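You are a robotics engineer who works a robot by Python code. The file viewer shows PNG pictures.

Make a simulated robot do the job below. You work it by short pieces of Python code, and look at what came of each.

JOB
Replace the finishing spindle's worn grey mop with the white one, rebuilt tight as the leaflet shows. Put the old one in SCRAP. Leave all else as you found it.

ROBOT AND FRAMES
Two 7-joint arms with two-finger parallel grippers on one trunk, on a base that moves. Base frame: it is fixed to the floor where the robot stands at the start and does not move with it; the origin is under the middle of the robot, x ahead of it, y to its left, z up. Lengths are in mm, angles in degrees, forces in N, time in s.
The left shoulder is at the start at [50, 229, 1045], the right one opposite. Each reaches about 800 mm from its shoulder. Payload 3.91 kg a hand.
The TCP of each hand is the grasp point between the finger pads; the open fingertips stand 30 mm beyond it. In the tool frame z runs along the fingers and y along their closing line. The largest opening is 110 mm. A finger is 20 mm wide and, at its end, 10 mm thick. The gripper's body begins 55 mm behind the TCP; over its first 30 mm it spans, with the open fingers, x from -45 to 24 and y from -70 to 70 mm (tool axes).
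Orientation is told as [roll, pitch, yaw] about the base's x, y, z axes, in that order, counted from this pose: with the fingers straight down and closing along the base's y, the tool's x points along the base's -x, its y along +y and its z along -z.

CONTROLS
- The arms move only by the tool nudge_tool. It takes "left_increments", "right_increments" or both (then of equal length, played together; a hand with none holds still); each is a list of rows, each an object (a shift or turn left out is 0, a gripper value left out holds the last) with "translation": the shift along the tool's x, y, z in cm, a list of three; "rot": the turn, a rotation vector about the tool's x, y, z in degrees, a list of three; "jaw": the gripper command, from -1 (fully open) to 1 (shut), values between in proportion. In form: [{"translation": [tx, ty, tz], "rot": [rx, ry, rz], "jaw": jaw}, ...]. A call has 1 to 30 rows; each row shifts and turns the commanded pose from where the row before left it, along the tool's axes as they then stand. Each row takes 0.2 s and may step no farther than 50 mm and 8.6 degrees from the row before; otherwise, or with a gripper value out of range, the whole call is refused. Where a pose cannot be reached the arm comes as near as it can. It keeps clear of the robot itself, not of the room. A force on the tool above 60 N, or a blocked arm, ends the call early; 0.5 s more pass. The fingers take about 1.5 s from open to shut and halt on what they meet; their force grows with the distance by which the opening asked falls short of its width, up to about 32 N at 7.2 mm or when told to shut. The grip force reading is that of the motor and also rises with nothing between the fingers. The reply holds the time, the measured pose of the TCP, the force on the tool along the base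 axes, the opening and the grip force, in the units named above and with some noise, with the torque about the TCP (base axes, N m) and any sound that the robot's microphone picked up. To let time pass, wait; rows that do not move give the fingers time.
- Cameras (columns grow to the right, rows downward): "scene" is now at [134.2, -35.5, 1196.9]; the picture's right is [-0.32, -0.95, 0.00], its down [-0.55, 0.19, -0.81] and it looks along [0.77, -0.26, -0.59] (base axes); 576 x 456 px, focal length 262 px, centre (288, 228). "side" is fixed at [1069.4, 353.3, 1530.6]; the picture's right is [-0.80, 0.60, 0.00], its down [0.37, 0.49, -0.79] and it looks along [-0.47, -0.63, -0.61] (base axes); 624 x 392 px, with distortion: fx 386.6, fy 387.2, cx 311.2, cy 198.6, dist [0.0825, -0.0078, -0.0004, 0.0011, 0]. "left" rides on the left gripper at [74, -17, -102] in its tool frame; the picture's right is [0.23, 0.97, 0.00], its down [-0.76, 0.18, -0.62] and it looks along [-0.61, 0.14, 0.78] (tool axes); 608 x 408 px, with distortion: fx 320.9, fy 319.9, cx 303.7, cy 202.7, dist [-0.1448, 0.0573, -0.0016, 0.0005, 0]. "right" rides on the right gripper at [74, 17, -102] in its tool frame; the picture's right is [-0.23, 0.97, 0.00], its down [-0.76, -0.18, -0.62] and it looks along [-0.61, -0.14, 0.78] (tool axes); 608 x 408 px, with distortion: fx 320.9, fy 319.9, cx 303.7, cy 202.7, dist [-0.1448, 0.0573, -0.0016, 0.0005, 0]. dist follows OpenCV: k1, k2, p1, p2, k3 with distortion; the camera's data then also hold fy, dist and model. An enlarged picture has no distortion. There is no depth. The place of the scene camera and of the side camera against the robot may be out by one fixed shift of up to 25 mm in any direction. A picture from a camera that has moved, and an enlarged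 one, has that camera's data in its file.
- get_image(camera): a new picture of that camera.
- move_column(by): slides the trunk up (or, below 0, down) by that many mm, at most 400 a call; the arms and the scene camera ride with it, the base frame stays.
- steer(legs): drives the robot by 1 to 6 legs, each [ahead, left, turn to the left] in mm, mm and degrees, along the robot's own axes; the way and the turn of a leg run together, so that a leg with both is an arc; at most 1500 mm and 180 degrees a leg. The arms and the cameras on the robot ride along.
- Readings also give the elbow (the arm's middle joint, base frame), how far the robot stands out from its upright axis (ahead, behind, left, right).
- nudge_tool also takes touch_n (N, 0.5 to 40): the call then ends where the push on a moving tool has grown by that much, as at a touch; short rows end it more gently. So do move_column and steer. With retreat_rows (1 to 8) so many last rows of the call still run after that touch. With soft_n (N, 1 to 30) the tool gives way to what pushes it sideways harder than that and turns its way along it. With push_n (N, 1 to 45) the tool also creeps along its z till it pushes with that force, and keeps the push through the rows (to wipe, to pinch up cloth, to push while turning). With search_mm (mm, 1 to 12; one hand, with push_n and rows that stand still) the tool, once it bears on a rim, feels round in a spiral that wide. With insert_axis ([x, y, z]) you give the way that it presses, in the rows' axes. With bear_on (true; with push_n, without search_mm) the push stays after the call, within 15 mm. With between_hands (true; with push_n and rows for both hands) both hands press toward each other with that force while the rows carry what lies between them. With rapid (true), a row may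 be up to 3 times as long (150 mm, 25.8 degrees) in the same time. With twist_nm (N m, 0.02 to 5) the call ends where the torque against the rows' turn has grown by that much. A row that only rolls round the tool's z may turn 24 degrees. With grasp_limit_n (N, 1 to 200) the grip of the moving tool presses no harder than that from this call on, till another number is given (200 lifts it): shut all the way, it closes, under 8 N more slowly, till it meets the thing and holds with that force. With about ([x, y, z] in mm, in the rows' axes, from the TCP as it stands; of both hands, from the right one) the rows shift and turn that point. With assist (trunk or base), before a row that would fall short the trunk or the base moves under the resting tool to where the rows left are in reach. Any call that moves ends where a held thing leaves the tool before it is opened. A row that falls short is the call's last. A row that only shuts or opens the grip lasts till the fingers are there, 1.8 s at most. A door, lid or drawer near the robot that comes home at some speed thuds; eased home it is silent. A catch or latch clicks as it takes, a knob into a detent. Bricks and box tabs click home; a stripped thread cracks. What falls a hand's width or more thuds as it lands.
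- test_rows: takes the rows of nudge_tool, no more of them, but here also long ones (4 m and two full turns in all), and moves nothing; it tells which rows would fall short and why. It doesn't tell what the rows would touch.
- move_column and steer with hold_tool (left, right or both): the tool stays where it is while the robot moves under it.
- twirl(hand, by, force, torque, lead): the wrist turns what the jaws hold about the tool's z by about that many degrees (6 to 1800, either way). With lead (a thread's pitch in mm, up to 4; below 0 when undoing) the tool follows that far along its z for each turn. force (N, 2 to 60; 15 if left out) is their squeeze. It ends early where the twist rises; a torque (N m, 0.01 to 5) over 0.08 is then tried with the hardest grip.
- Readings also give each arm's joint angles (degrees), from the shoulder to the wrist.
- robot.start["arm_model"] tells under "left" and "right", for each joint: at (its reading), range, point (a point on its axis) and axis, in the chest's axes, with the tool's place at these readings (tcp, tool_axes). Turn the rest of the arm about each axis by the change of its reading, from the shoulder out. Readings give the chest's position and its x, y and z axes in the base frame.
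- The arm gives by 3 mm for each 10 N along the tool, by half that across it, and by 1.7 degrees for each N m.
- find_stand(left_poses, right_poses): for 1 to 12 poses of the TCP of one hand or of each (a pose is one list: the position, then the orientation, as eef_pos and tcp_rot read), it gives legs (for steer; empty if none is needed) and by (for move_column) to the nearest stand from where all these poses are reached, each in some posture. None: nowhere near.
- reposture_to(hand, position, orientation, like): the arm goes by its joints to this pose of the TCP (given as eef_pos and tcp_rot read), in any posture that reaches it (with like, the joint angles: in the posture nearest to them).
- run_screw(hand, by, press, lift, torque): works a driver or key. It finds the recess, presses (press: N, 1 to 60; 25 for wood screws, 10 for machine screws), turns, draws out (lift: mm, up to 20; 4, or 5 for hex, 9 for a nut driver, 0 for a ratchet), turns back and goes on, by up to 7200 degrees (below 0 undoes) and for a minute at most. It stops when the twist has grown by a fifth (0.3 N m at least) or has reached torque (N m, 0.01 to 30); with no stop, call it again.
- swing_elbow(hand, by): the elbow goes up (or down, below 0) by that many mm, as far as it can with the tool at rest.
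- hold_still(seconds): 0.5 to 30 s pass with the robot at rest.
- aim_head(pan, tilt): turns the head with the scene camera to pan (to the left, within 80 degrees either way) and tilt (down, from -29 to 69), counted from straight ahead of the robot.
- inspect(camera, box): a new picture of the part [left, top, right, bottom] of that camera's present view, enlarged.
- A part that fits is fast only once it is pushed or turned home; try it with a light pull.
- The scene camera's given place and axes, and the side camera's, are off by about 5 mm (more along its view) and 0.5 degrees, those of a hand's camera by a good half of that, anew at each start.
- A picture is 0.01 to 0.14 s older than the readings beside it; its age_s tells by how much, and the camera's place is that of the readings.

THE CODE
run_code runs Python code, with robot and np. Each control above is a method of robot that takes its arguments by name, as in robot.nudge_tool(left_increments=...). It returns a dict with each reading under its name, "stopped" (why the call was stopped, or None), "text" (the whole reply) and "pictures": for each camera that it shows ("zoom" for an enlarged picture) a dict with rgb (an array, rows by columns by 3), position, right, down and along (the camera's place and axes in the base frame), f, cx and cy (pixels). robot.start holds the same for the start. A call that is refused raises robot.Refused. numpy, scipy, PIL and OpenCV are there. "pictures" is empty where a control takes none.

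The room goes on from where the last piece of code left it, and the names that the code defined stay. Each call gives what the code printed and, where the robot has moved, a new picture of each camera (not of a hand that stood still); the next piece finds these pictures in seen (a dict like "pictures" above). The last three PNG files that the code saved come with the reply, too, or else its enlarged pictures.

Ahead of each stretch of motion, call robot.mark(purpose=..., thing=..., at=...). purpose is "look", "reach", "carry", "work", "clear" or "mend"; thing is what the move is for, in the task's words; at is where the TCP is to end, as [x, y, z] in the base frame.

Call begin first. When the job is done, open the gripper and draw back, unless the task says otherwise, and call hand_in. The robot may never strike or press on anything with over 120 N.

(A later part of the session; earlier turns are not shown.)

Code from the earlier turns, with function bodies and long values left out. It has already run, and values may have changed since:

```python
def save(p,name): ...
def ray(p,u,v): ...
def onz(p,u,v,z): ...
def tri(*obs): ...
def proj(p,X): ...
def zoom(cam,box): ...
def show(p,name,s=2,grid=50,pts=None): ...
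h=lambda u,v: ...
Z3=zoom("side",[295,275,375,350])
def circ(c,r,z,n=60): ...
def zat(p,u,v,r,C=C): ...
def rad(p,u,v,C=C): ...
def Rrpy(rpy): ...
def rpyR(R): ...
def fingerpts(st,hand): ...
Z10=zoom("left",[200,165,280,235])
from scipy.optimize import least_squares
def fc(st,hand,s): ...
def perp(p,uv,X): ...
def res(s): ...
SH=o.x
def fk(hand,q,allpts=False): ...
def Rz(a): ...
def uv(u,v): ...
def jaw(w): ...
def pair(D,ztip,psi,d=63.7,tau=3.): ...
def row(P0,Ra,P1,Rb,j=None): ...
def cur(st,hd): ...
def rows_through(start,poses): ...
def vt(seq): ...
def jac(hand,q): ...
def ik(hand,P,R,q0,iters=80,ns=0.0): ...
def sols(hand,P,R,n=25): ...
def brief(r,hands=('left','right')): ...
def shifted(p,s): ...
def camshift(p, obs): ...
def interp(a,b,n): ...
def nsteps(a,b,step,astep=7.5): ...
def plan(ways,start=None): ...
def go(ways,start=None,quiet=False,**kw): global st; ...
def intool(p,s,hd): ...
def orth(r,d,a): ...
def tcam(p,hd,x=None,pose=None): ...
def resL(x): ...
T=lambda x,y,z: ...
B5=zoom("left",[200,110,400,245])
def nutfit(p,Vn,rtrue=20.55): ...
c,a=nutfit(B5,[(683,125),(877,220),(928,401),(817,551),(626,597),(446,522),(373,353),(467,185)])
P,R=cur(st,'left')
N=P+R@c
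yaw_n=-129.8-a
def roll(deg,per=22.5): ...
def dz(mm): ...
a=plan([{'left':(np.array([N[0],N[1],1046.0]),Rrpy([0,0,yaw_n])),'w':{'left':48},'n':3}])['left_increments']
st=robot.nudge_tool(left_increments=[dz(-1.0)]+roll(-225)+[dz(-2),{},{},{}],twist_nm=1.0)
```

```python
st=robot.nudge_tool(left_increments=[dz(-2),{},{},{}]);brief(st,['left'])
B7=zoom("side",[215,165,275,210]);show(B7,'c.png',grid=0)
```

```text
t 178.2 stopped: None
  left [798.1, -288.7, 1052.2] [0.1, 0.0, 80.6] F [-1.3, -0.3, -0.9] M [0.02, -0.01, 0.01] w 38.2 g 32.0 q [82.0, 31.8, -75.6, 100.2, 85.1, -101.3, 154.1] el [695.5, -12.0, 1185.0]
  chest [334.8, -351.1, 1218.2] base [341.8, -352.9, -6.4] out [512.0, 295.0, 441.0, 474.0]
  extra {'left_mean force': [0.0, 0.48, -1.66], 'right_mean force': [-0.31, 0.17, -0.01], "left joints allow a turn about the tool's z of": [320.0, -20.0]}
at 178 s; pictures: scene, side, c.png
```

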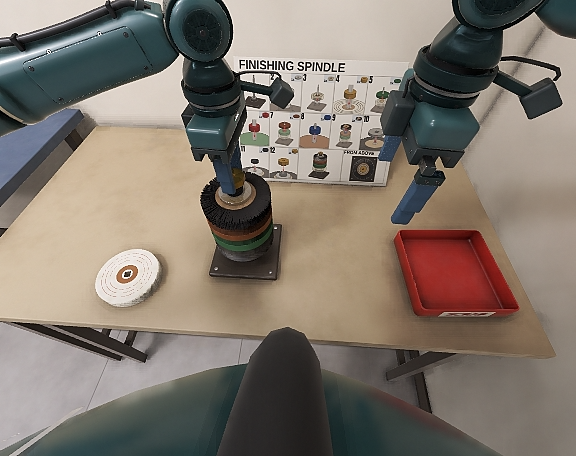

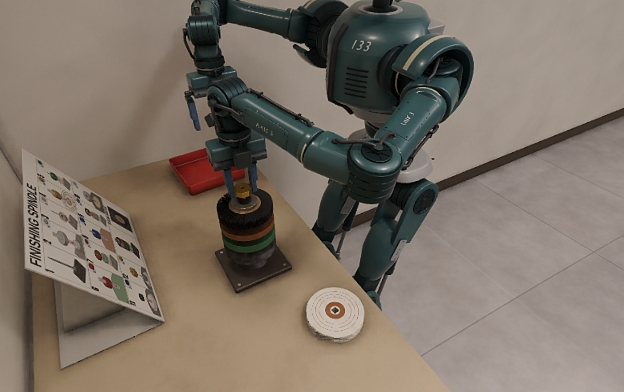

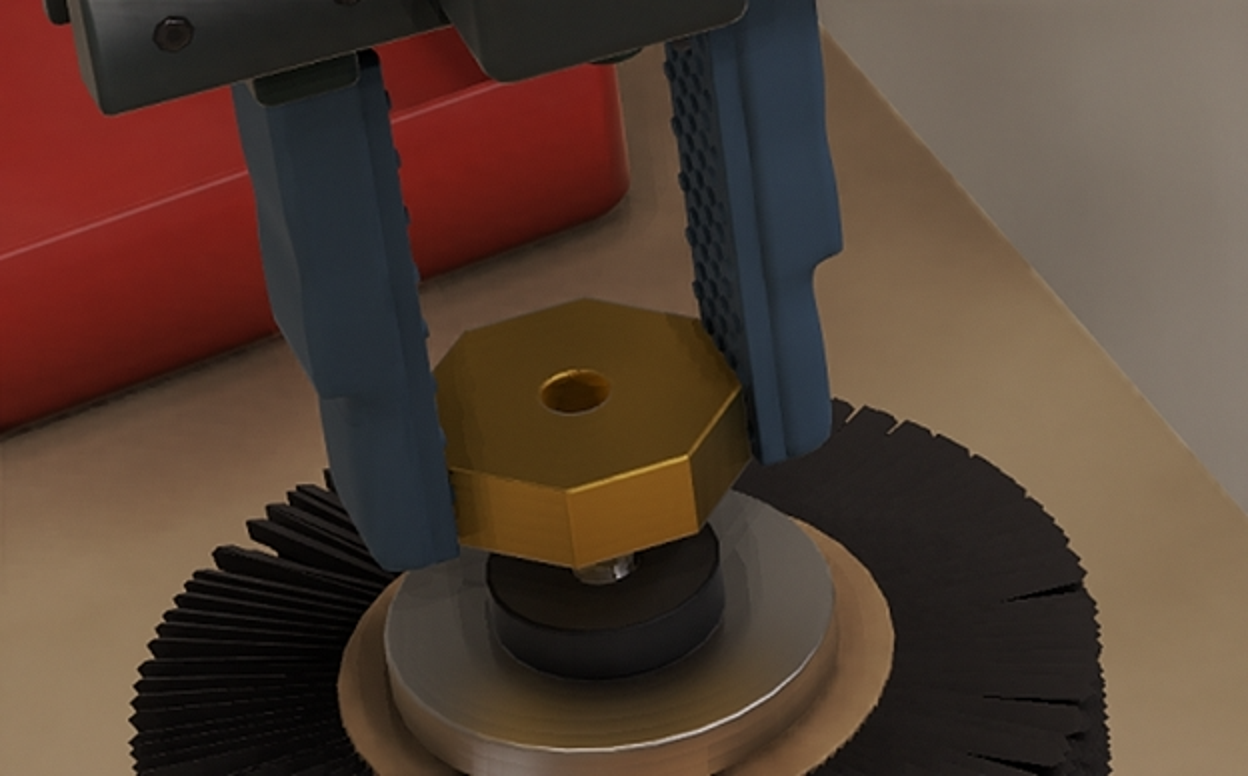

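```python
NUTP=uv(20,165);RINGP=uv(25,240);print(NUTP,RINGP)
robot.mark(purpose="carry",thing="spindle nut",at=[*NUTP,833])
P,R=cur(st,'left')
Rp=Rrpy([0,0,-6])
go([{'left':(P+[0,0,22],R),'step':11},{'left':(np.array([*uv(10,125),1070.]),Rrpy([0,0,35])),'step':25},{'left':(np.array([*NUTP,1000.]),Rrpy([0,0,12])),'step':30},{'left':(np.array([*NUTP,870.]),Rp),'step':35},{'left':(np.array([*NUTP,846.]),Rp),'step':12}])
st=robot.nudge_tool(left_increments=[dz(2)]*11,touch_n=3);brief(st,['left'])
```

```text
[ 836.50291297 -126.82507806] [849.57361947 -52.80375254]
t 182.6 stopped: None
  left [839.0, -126.9, 846.3] [0.1, -0.1, -5.8] F [-0.3, 0.2, -1.3] M [0.0, 0.05, 0.0] w 38.2 g 32.1 q [63.0, 49.1, -84.6, 88.2, 72.5, -74.6, 41.2] el [628.6, 68.7, 1117.5]
  chest [333.7, -351.4, 1217.3] base [341.8, -352.9, -6.4] out [524.0, 295.0, 515.0, 474.0]
  extra {"left joints allow a turn about the tool's z of": [210.0, -130.0]}
t 184.6 stopped: stopped in row 7 (left hand): the force on the tool changed by as much as was asked; the commanded pose now lies on the row's line, as far along as the tool got
  left [837.8, -127.5, 836.6] [0.2, 0.0, -6.3] F [-0.1, 0.8, 0.4] M [-0.01, 0.0, 0.0] w 38.2 g 31.6 q [62.1, 48.4, -84.7, 87.0, 71.9, -73.6, 40.4] el [627.4, 68.3, 1113.8]
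  chest [333.6, -351.5, 1217.3] base [341.8, -352.9, -6.5] out [524.0, 295.0, 512.0, 474.0]
  extra {"left joints allow a turn about the tool's z of": [210.0, -130.0], 'stopped in row 7 (left hand)': "the force on the tool changed by as much as was asked; the commanded pose now lies on the row's line, as far along as the tool got"}
at 185 s; pictures: scene, left, side
```

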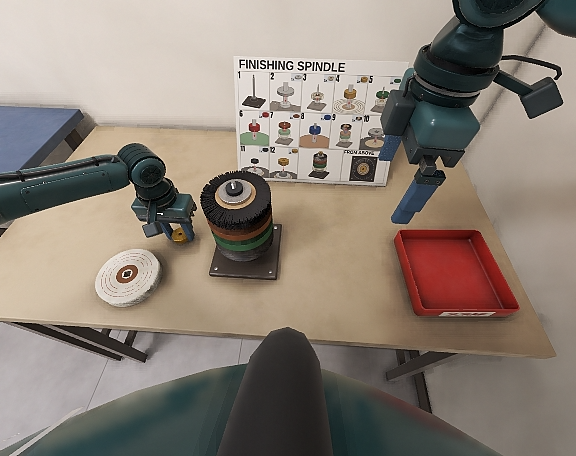

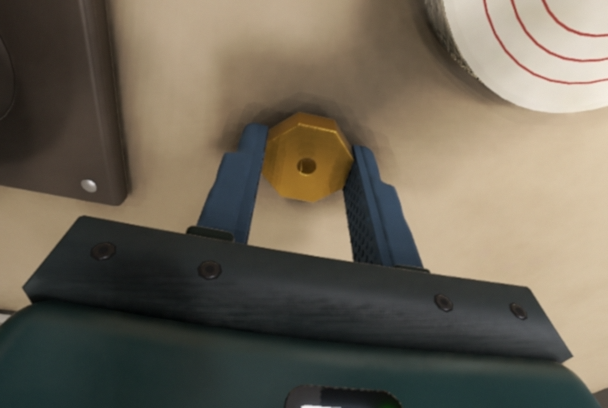

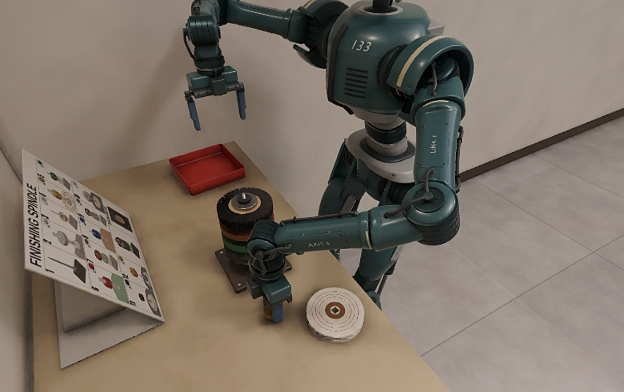

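```python
a=zoom("side",[252,295,302,333]);show(a,'a.png',grid=0)
D1=zoom("scene",[210,168,260,212]);show(D1,'b.png')
D2=zoom("side",[222,184,268,216]);show(D2,'c.png')
NUTSET=dict(st)
```

```text
at 185 s; pictures: a.png, b.png, c.png
```

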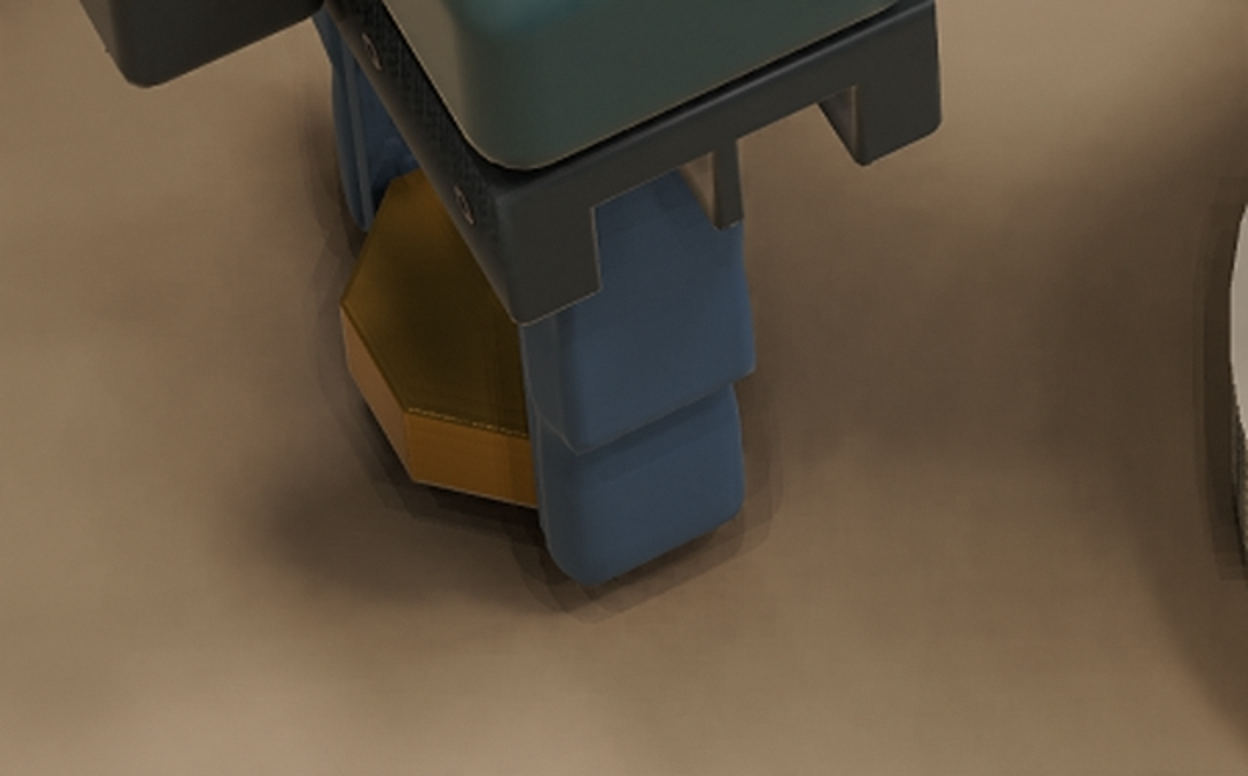

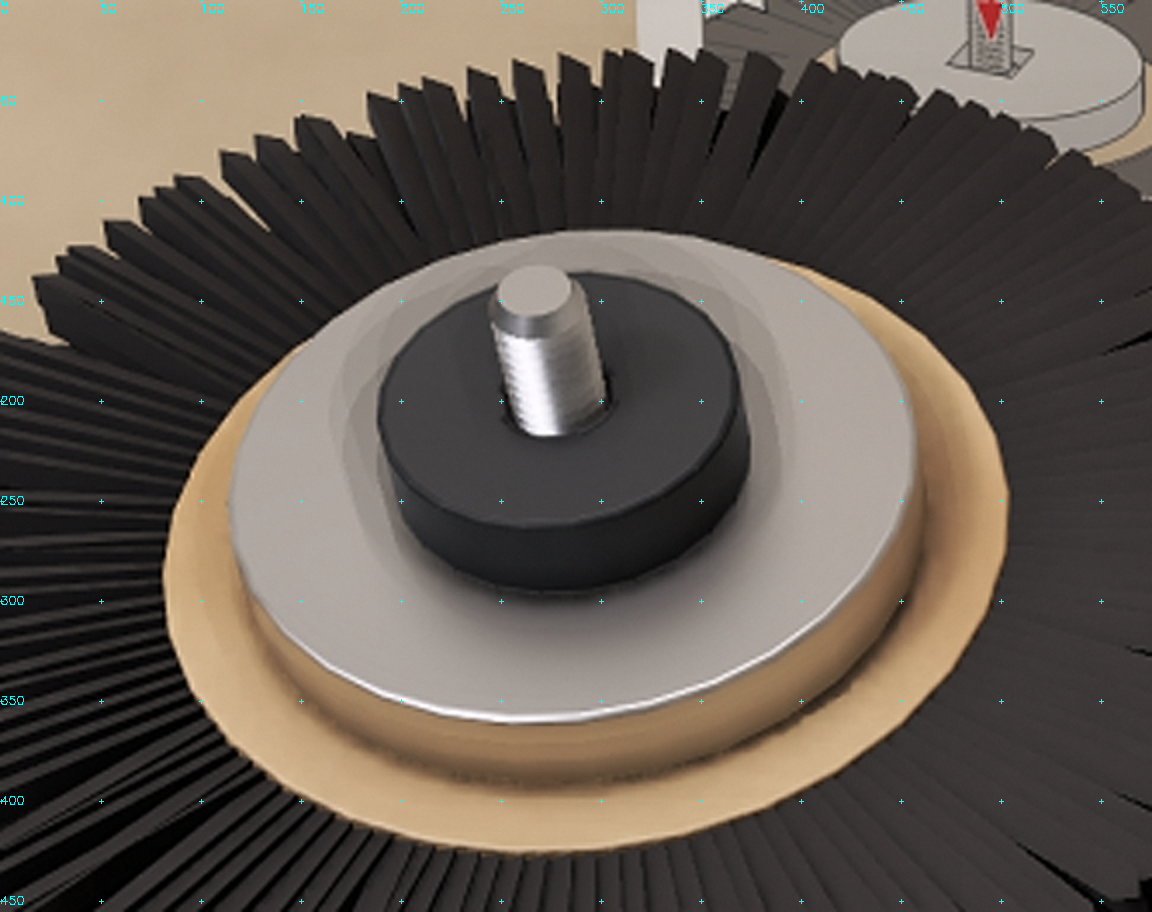

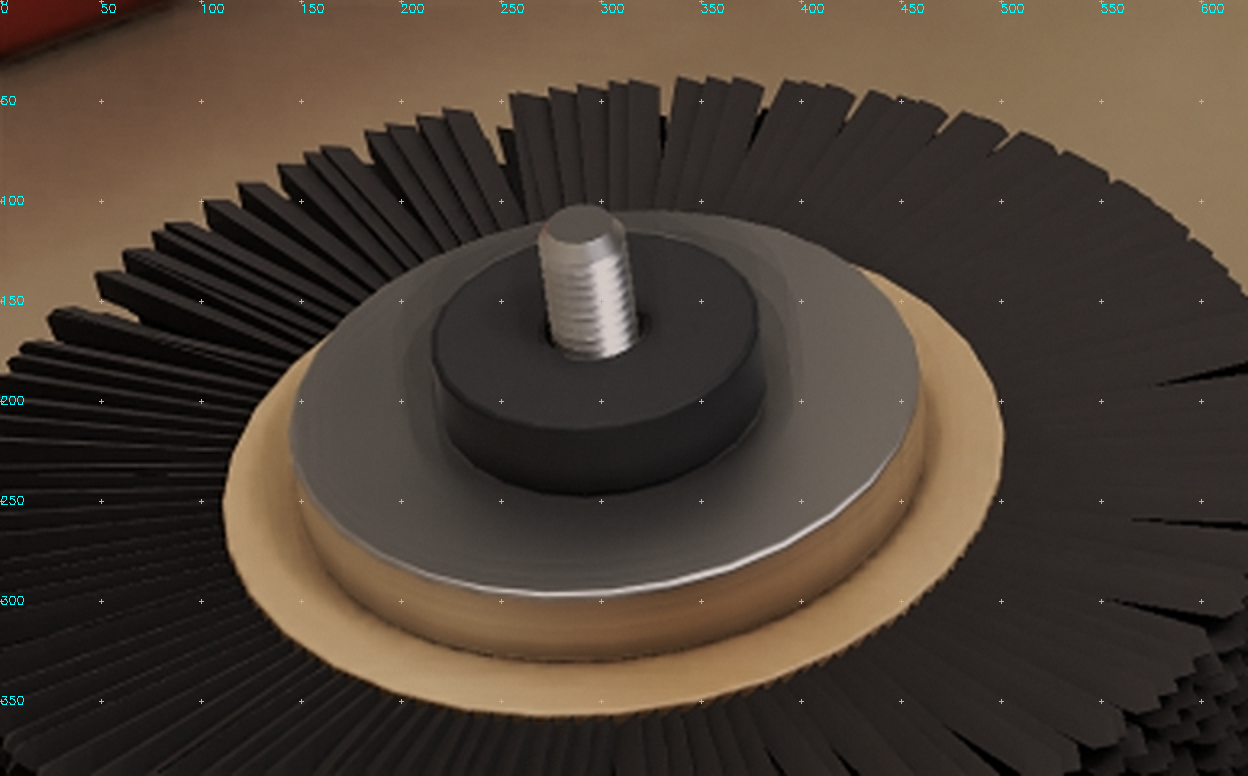

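```python
SS=np.array([11.3,-13.3,-1.2]);C=np.array([798.3,-289.2])
d2=shifted(D2,SS)
for n,(u,v) in dict(tip=(582,224),ringtop=(596,329),flangetop=(604,403),hub=(613,466)).items(): print(n,rad(d2,*h(u,v),C))
print('ring bottom',zat(d2,*h(590,494),15,C),'ring top',zat(d2,*h(585,429),15,C),'flange top',zat(d2,*h(580,594),29,C),'fl bottom',zat(d2,*h(585,660),29,C))
print(tri((shifted(D1,SH),*h(534,291)),(d2,*h(582,224))))
robot.mark(purpose="clear",thing="spindle nut",at=[*NUTP,900])
st=robot.nudge_tool(left_increments=[{'jaw':jaw(52)}]);
robot.mark(purpose="reach",thing="black ring",at=[*C,1030])
P,R=cur(st,'left');Rr_=Rrpy([0,0,-30])
go([{'left':(P+[0,0,40],R),'step':20},{'left':(np.array([*uv(15,150),1040.]),Rrpy([0,0,-15])),'step':42},{'left':(np.array([*uv(8,90),1075.]),Rrpy([0,0,-22])),'step':35},{'left':(np.array([*C,1070.]),Rr_),'step':30},{'left':(np.array([*C,1042.]),Rr_),'step':14}])
E1=zoom("left",[200,90,400,225]);show(E1,'a.png')
```

```text
tip (0.3, 1019.6)
ringtop (0.3, 1007.7)
flangetop (0.1, 999.2)
hub (0.1, 991.8)
ring bottom 1000.6 ring top 1008.0 flange top 1000.4 fl bottom 992.8
(array([ 797.3, -289.7, 1018.7]), [0.5, 0.5])
t 188.3 stopped: None
  left [800.4, -287.7, 1039.7] [0.2, -0.3, -30.0] F [-0.1, 0.0, -0.4] M [-0.02, -0.01, 0.03] w 52.4 g 0.1 q [82.4, 32.5, -77.9, 100.5, 84.9, -98.9, 43.2] el [696.1, -9.3, 1181.4]
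  chest [334.7, -350.3, 1215.8] base [341.8, -352.9, -6.4] out [503.0, 295.0, 443.0, 474.0]
  extra {"left joints allow a turn about the tool's z of": [210.0, -130.0]}
at 188 s; pictures: scene, left, side, a.png
```

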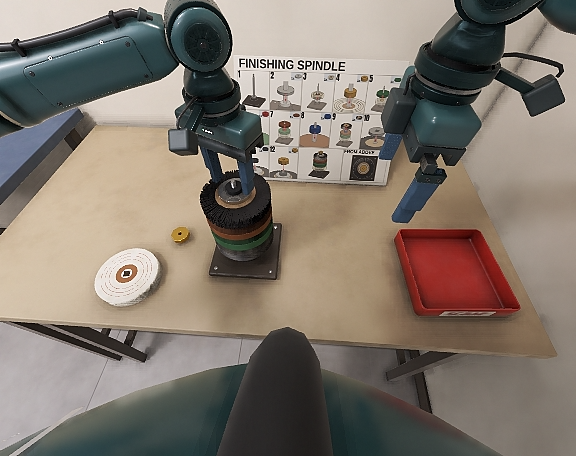

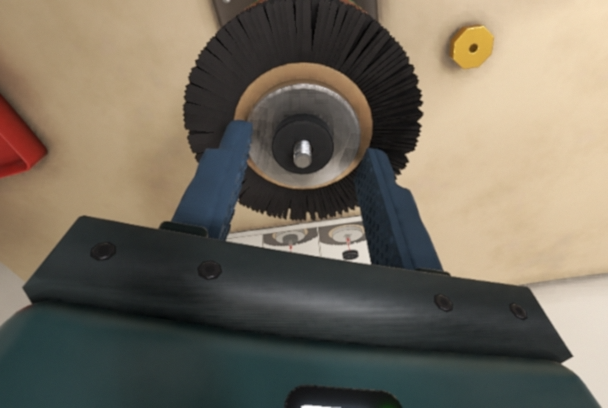

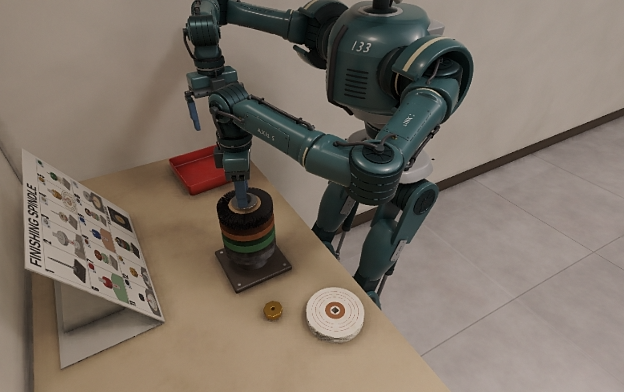

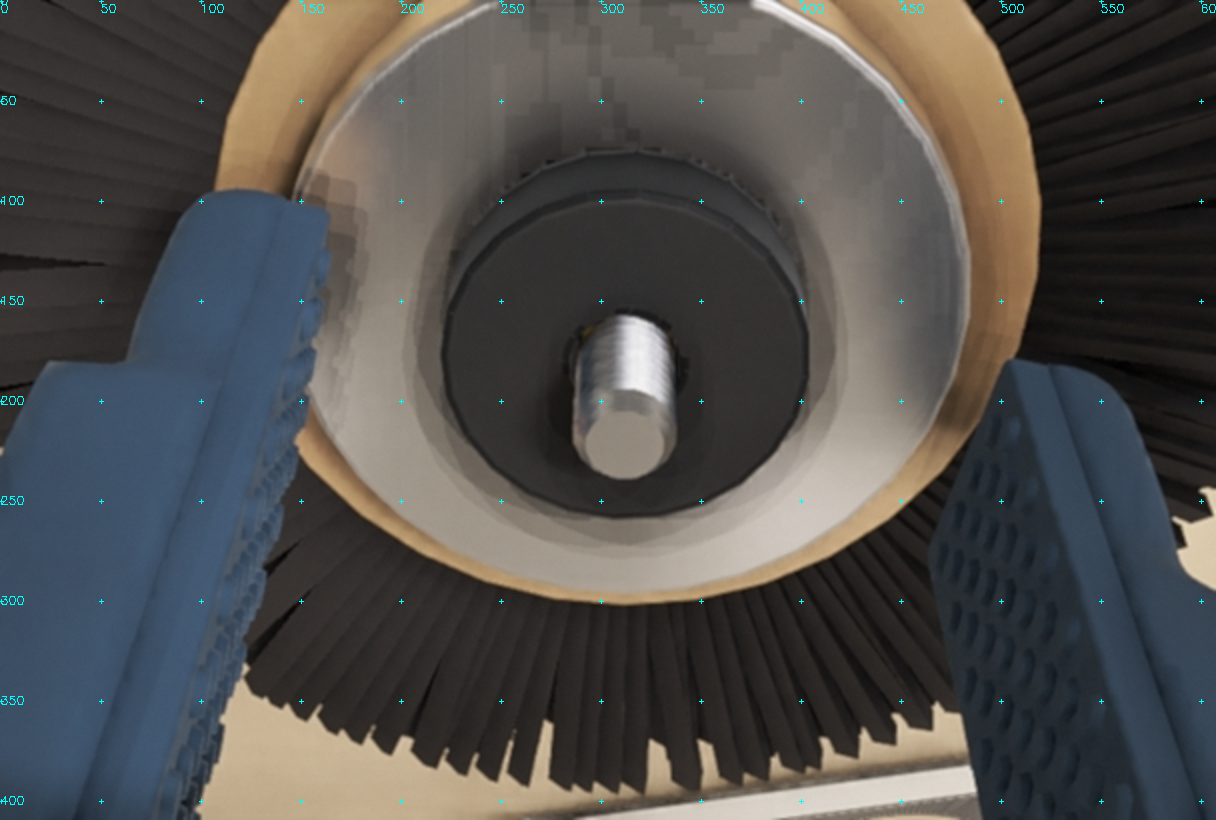

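```python
def circfit(p,hd,pix,r,zr=(0,200)):
    f=lambda x:np.array([np.linalg.norm(onz(tcam(p,hd),*h(u,v),x[2])[:2]-x[:2])-r for u,v in pix])
    o=least_squares(f,[0,0,30.]);return o.x.round(2),np.abs(o.fun).max().round(2)
print(onz(tcam(E1,'left'),*h(624,445),20.2),onz(tcam(E1,'left'),*h(626,358),31.9))
print(circfit(E1,'left',[(443,355),(809,355),(626,518),(626,190),(495,470),(757,470),(495,242),(757,242)],15))
```

```text
[ 0.34758932 -2.07502761 20.2       ] [ 1.26319406 -2.17648251 31.9       ]
(array([-1.13, -1.63, 35.2 ]), np.float64(0.16))
at 188 s; pictures: none, as the robot has not moved
```

```python
st=robot.nudge_tool(left_increments=[{'translation':[0.03,-0.2,0.4],'jaw':jaw(38)},dz(4),{},{'jaw':1},{},{}],grasp_limit_n=18);brief(st,['left'])
RINGGRIP=dict(st)
E2=zoom("left",[200,90,400,225]);show(E2,'a.png')
```

```text
t 190.3 stopped: None
  left [798.5, -289.8, 1032.3] [0.0, -0.3, -29.9] F [0.4, -0.4, -0.5] M [0.0, 0.01, -0.02] w 27.2 g 15.9 q [81.7, 32.4, -78.2, 100.8, 84.2, -98.3, 43.6] el [695.6, -11.7, 1181.0]
  chest [334.7, -350.4, 1215.7] base [341.8, -352.9, -6.4] out [501.0, 295.0, 442.0, 474.0]
  extra {'left_mean force': [0.38, 0.02, 0.11], 'right_mean force': [-0.07, -0.18, 0.04], "left joints allow a turn about the tool's z of": [210.0, -130.0]}
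at 190 s; pictures: scene, left, side, a.png
```

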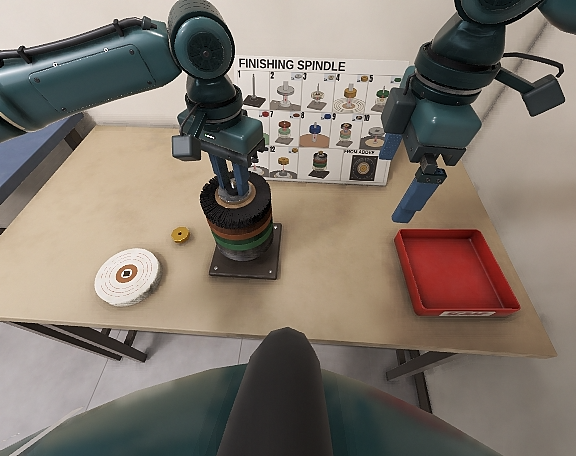

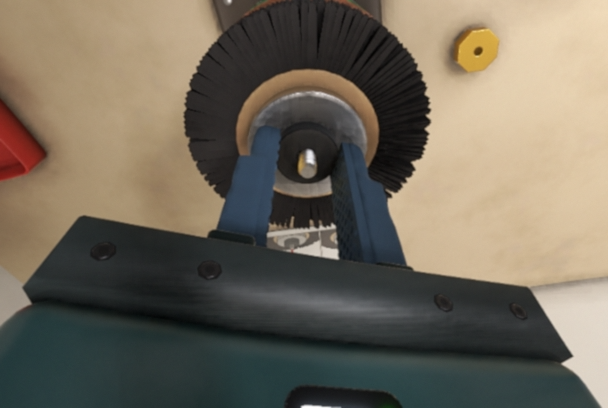

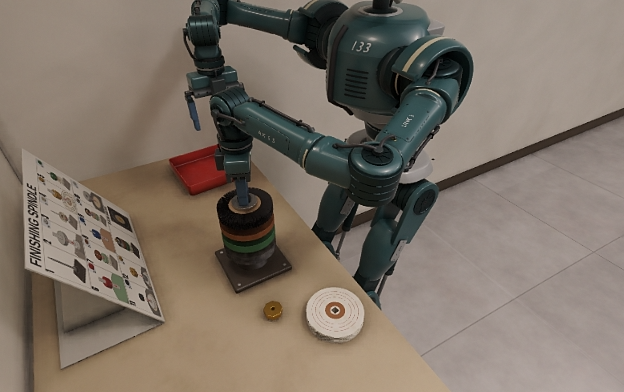

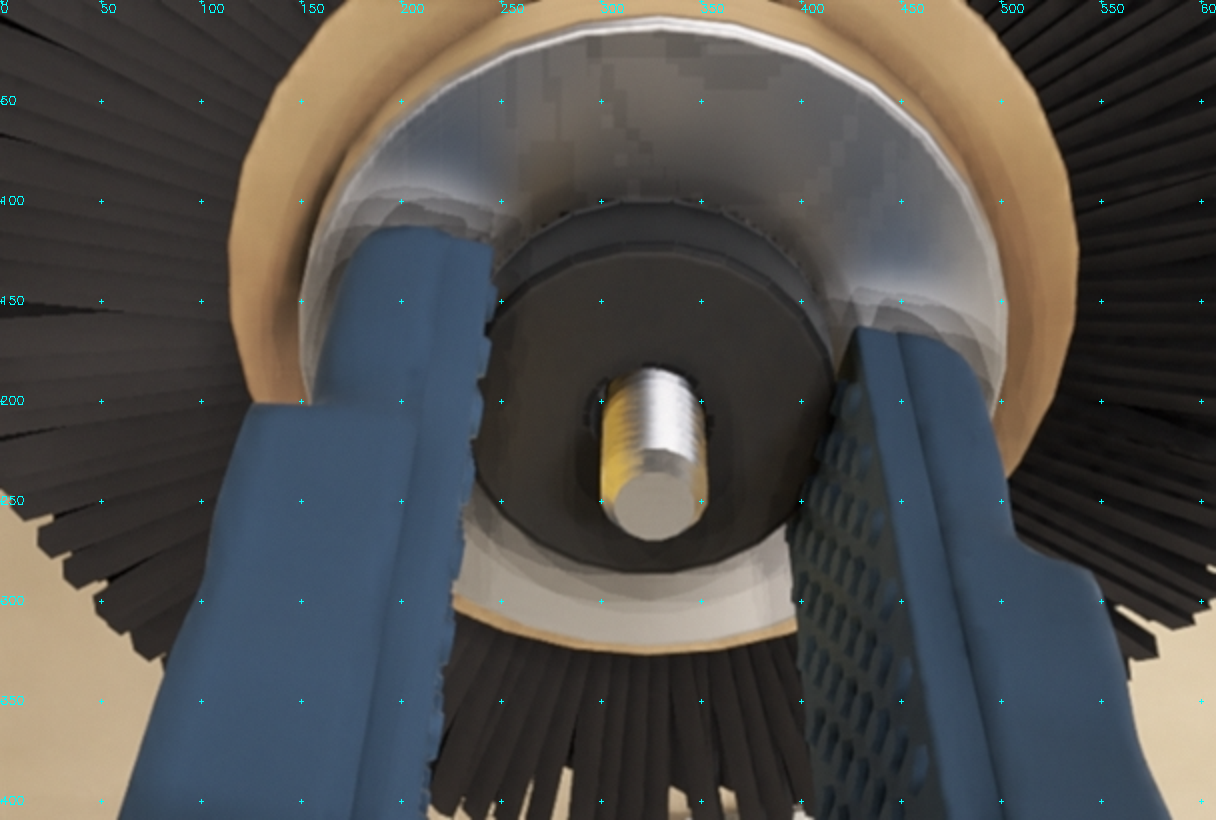

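```python
robot.mark(purpose="carry",thing="black ring",at=[*RINGP,834])
P,R=cur(st,'left');Rq=Rrpy([0,0,-30])
go([{'left':(P+[0,0,32],R),'step':11},{'left':(np.array([*uv(12,130),1066.]),Rq),'step':30},{'left':(np.array([*RINGP,990.]),Rq),'step':38},{'left':(np.array([*RINGP,868.]),Rq),'step':35},{'left':(np.array([*RINGP,843.]),Rq),'step':12}])
st=robot.nudge_tool(left_increments=[dz(1.5)]*11,touch_n=2.5);brief(st,['left'])
RINGSET=dict(st)
F1=zoom("scene",[210,168,260,212]);show(F1,'b.png')
F2=zoom("side",[222,184,268,216]);show(F2,'c.png')
```

```text
t 194.5 stopped: None
  left [846.2, -54.0, 844.4] [0.1, 0.4, -29.9] F [-0.6, -0.6, 0.5] M [0.0, -0.01, 0.01] w 27.2 g 15.3 q [62.2, 55.7, -83.3, 83.8, 75.9, -72.6, 5.8] el [605.7, 96.8, 1130.4]
  chest [334.4, -351.7, 1217.7] base [341.8, -352.9, -6.4] out [524.0, 295.0, 536.0, 474.0]
  extra {"left joints allow a turn about the tool's z of": [180.0, -170.0]}
t 197.1 stopped: stopped in row 10 (left hand): the force on the tool changed by as much as was asked; the commanded pose now lies on the row's line, as far along as the tool got
  left [847.3, -53.5, 833.1] [0.1, 0.4, -29.9] F [-0.4, 0.5, 0.6] M [-0.04, -0.02, 0.02] w 27.2 g 15.5 q [61.1, 54.9, -83.4, 82.4, 75.4, -71.3, 5.5] el [606.5, 93.6, 1124.4]
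  chest [334.3, -351.7, 1217.6] base [341.8, -352.9, -6.4] out [524.0, 295.0, 533.0, 474.0]
  extra {"left joints allow a turn about the tool's z of": [170.0, -170.0], 'stopped in row 10 (left hand)': "the force on the tool changed by as much as was asked; the commanded pose now lies on the row's line, as far along as the tool got"}
at 197 s; pictures: scene, left, side, b.png, c.png
```

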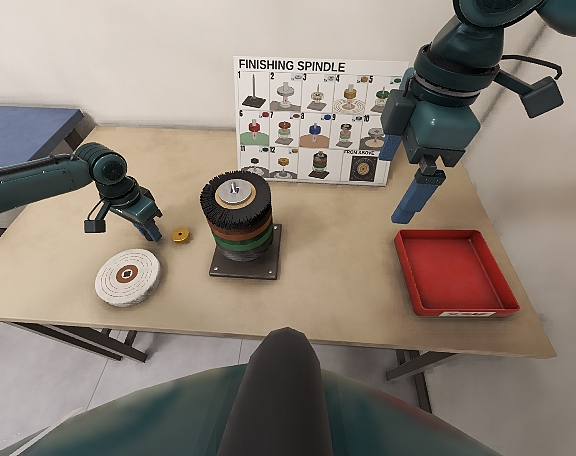

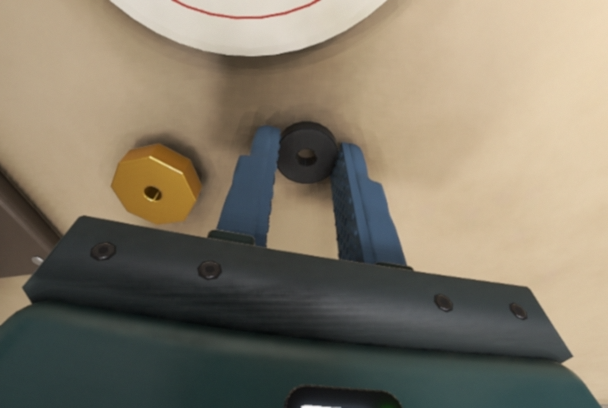

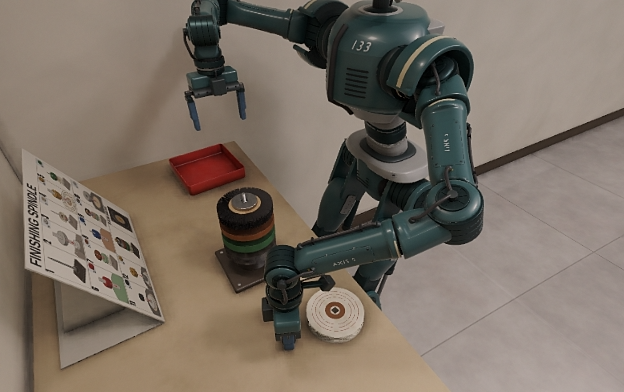

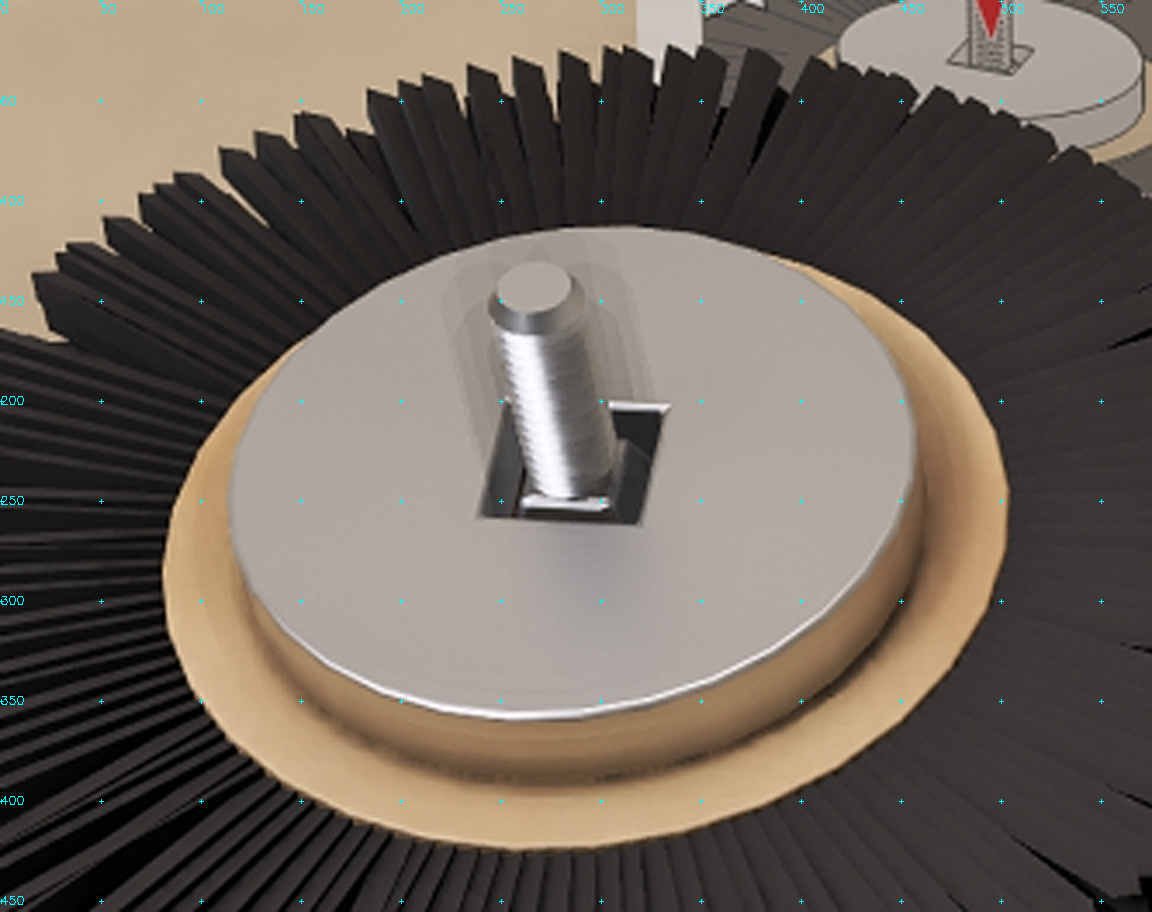

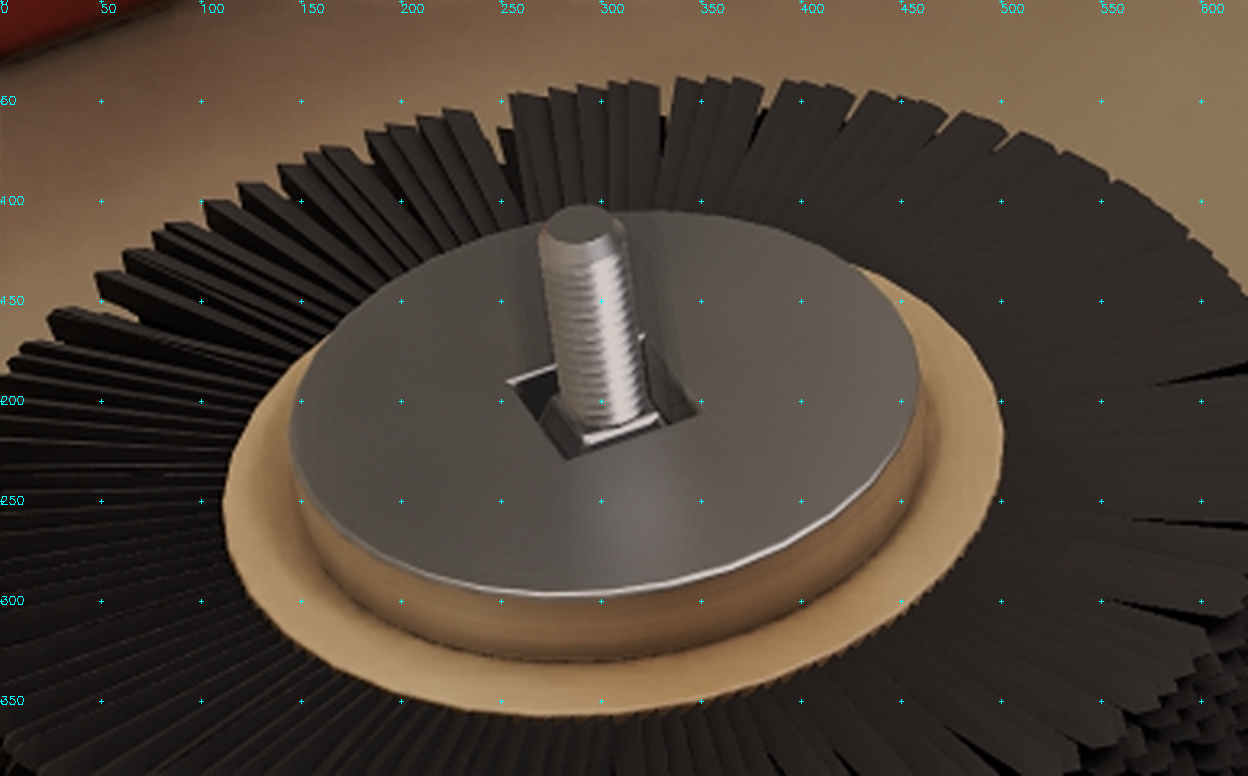

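```python
def sqang(p,pix,z):
    V=np.array([onz(p,*h(u,v),z) for u,v in pix]);c=V.mean(0);d=V-c
    return c.round(1),round(float(np.degrees(np.angle(-np.exp(4j*np.arctan2(d[:,1],d[:,0])).mean()))/4),1),(np.linalg.norm(d,axis=1).mean()*2**.5).round(1)
print(sqang(shifted(F1,SH),[(507,402),(669,405),(641,524),(477,517)],999.5),sqang(shifted(F2,SS),[(507,382),(643,335),(699,412),(568,460)],999.5))
print('white',sqang(Z10,[(561,425),(631,433),(630,487),(560,479)],825),sqang(shifted(Z3,SS),[(624,333),(667,367),(626,405),(581,368)],825))
robot.mark(purpose="clear",thing="black ring",at=[*RINGP,880])
st=robot.nudge_tool(left_increments=[{'jaw':jaw(45)}],grasp_limit_n=200)
PSI=-6.2;W=64
robot.mark(purpose="reach",thing="brush wheel",at=[*C,1000.5])
P,R=cur(st,'left');Pr,Rr=cur(st,'right')
g1=pair(C,985,PSI,d=125);g2=pair(C,971,PSI,d=74)
go([{'left':(P+[0,0,35],R),'right':(Pr,Rr),'step':18},
    {'left':(np.array([*uv(12,200),960.]),Rrpy([0,0,-70])),'right':((Pr+g1['right'][0])/2,Rr),'w':{'left':W,'right':W},'step':30},
    {**g1,'step':25},{**g2,'step':13}]);
```

```text
(array([ 795.5, -289.7,  999.5]), -5.3, np.float64(14.0)) (array([ 797.9, -289.6,  999.5]), -5.1, np.float64(13.3))
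white (array([727. , -38.8, 825. ]), 4.9, np.float64(12.9)) (array([733.3, -41.9, 825. ]), 8.1, np.float64(12.5))
t 201.4 stopped: None
  left [806.9, -213.2, 1001.3] [0.1, -3.0, -96.1] F [0.5, 0.1, -0.1] M [0.0, -0.01, -0.02] w 64.1 g 0.0 q [78.5, 46.3, -79.5, 104.5, 84.4, -91.4, -32.5] el [657.1, 55.7, 1176.2]
  right [789.3, -363.2, 999.8] [-0.1, -2.8, 83.8] F [-0.6, 0.8, 0.0] M [0.0, -0.04, 0.0] w 63.4 g 0.2 q [92.1, 8.5, -97.4, 84.2, 93.5, -80.4, -14.8] el [662.4, -645.0, 1223.8]
  chest [334.8, -350.5, 1216.2] base [341.8, -352.9, -6.4] out [510.0, 295.0, 505.0, 314.0]
  extra {"left joints allow a turn about the tool's z of": [140.0, -200.0], "right joints allow a turn about the tool's z of": [190.0, -150.0]}
at 201 s; pictures: scene, right, left, side
```

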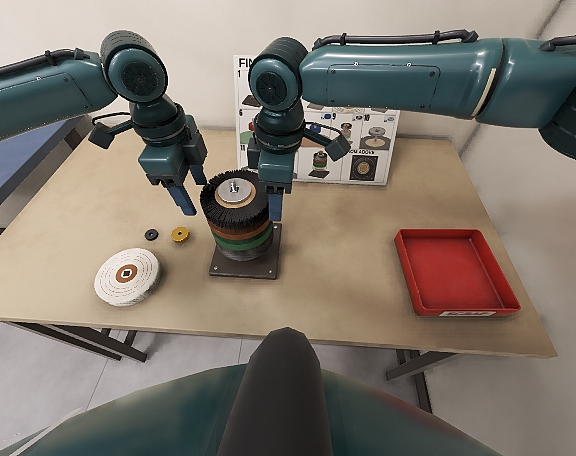

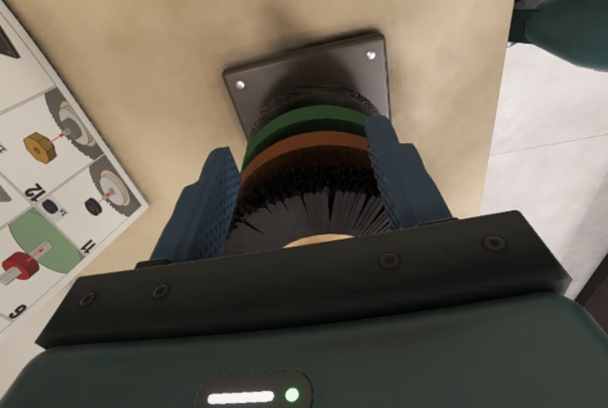

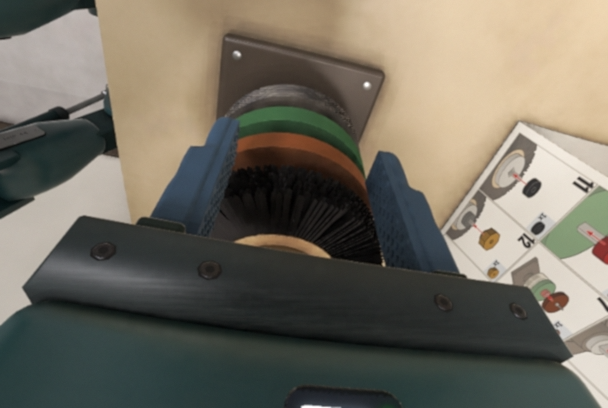

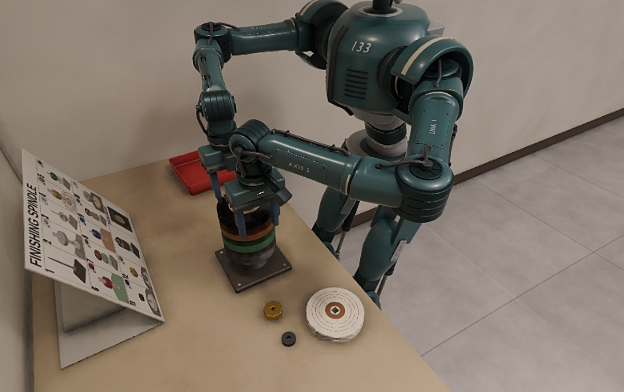

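```python
robot.mark(purpose="reach",thing="brush wheel",at=[*C,1001])
g3=pair(C,971,PSI,d=65)
go([{**g3,'step':3}],start=g2,touch_n=5)
def still(n): return {'left_increments':[{}]*n,'right_increments':[{}]*n}
def about_mid(s=None,zoff=22):
    s=s or st;Pl,_=cur(s,'left');Pr,Rr=cur(s,'right');M=(Pl+Pr)/2-[0,0,zoff];return [float(v) for v in Rr.T@(M-Pr)]
st=robot.nudge_tool(**still(5),push_n=16,between_hands=True,about=about_mid());brief(st)
```

```text
t 202.3 stopped: None
  left [805.2, -222.8, 1002.5] [0.1, -3.0, -96.1] F [0.7, -0.5, -0.2] M [0.02, 0.02, -0.02] w 64.1 g 0.0 q [78.5, 44.9, -79.6, 104.4, 84.2, -91.6, -31.2] el [659.5, 48.9, 1172.3]
  right [790.7, -354.0, 1001.5] [-0.1, -2.9, 83.8] F [0.2, 0.8, 0.6] M [-0.03, -0.03, 0.0] w 63.4 g 0.0 q [92.1, 6.9, -97.1, 82.6, 93.6, -80.7, -14.7] el [665.7, -635.3, 1223.3]
  chest [334.7, -350.4, 1216.2] base [341.8, -352.9, -6.4] out [510.0, 295.0, 500.0, 305.0]
  extra {"left joints allow a turn about the tool's z of": [140.0, -200.0], "right joints allow a turn about the tool's z of": [190.0, -150.0]}
t 203.6 stopped: None
  left [804.9, -227.0, 1003.1] [0.2, -2.0, -95.4] F [2.4, 17.3, 1.4] M [0.44, -0.1, 0.02] w 64.5 g 1.6 q [78.7, 44.0, -79.8, 104.2, 83.6, -92.4, -29.9] el [662.1, 44.8, 1176.1]
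  right [792.6, -352.1, 1001.7] [0.1, -1.5, 83.7] F [-3.9, -16.4, 2.1] M [-0.47, 0.14, 0.08] w 64.0 g 1.3 q [92.1, 5.4, -97.2, 81.0, 93.7, -82.0, -14.8] el [666.2, -629.8, 1223.5]
  chest [334.3, -350.5, 1216.2] base [341.8, -352.9, -6.4] out [511.0, 295.0, 495.0, 297.0]
  extra {'left_mean force': [1.65, 11.86, 1.11], 'right_mean force': [-2.35, -12.98, 1.85], "left joints allow a turn about the tool's z of": [140.0, -200.0], "right joints allow a turn about the tool's z of": [190.0, -150.0]}
at 204 s; pictures: scene, right, left, side
```

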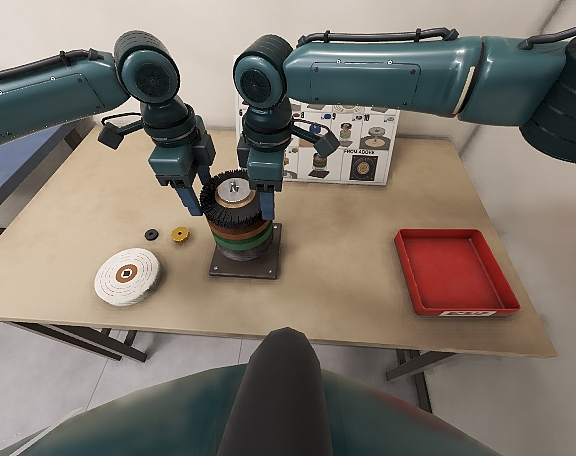

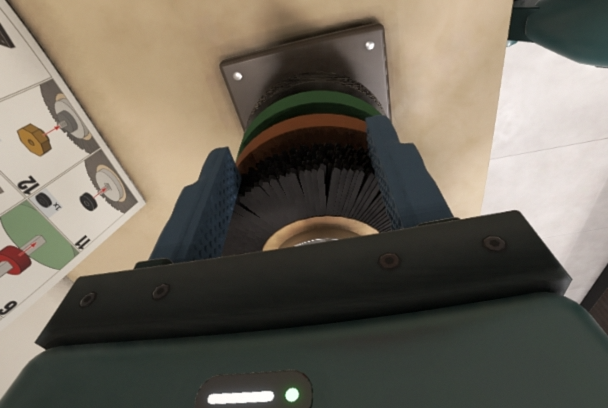

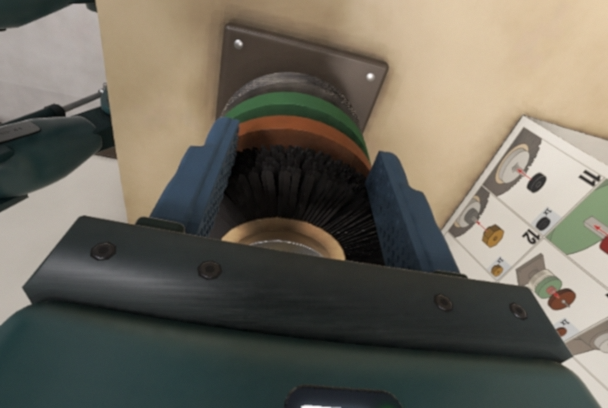

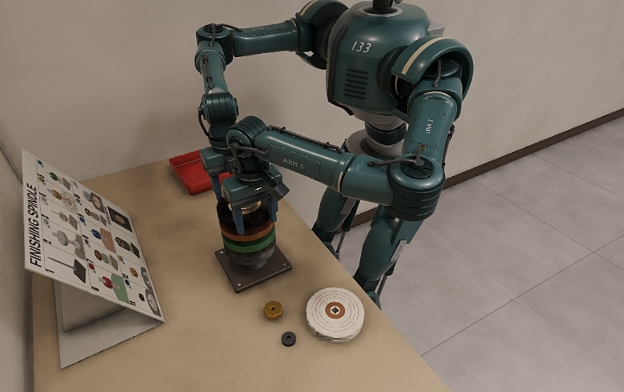

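```python
RC={hd:g3[hd][1] for hd in g3}   # commanded orientations
def prow(d,n,psi=0.):
    """n rows for both hands that shift the held disc by d (base axes) in all"""
    d=np.array(d,float)/n
    return {hd+'_increments':[{'translation':[float(v) for v in RC[hd].T@d/10]} for _ in range(n)] for hd in('left','right')}
def cat(*parts): return {k:sum((p[k] for p in parts),[]) for k in parts[0]}
def mid(s=None):
    s=s or st;return (np.array(s['left_eef_pos'])+np.array(s['right_eef_pos']))/2
def pb(s=None):
    s=s or st
    k='_mean force' if 'left_mean force' in s else '_wrist_force'
    Fl,Fr=np.array(s['left'+k]),np.array(s['right'+k]);dl=np.array(s['left_eef_pos'])-np.array(s['right_eef_pos'])
    print('t',s['time_s'],s['stopped'],'mid',mid(s).round(1),'sep',np.linalg.norm(dl).round(1),'psi',np.degrees(np.arctan2(-dl[0],dl[1])).round(1),'dz',dl[2].round(1),'sumF',(Fl+Fr).round(1),'Fl',Fl,'Fr',Fr,'rot',s['left_tcp_rot'],s['right_tcp_rot'],'M',s['left_moment'],s['right_moment'],'out',s['stands out'],'chest z',s['chest position'][2],{k:v for k,v in s.items() if 'sound' in k or 'heard' in k})
def carry(*parts,push=16,**kw):
    global st
    st=robot.nudge_tool(**cat(*parts),push_n=push,between_hands=True,about=about_mid(),**kw);pb();return st
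robot.mark(purpose="carry",thing="brush wheel with its flange",at=[*uv(25,-245),834])
carry(prow([0,0,20],5),still(3));
G1=zoom("scene",[185,140,285,230]);show(G1,'a.png',grid=0)
```

```text
t 205.4 None mid [ 798.6 -288.4 1020.1] sep 125.5 psi -6.1 dz 0.0 sumF [-2.2 -1.3 -3.6] Fl [ 1.4  15.22 -1.54] Fr [ -3.6  -16.49  -2.04] rot [0.1, -1.9, -95.5] [0.1, -1.3, 83.7] M [0.47, -0.06, 0.04] [-0.49, 0.08, 0.08] out [511.0, 295.0, 495.0, 296.0] chest z 1216.2 {}
at 205 s; pictures: scene, right, left, side, a.png
```

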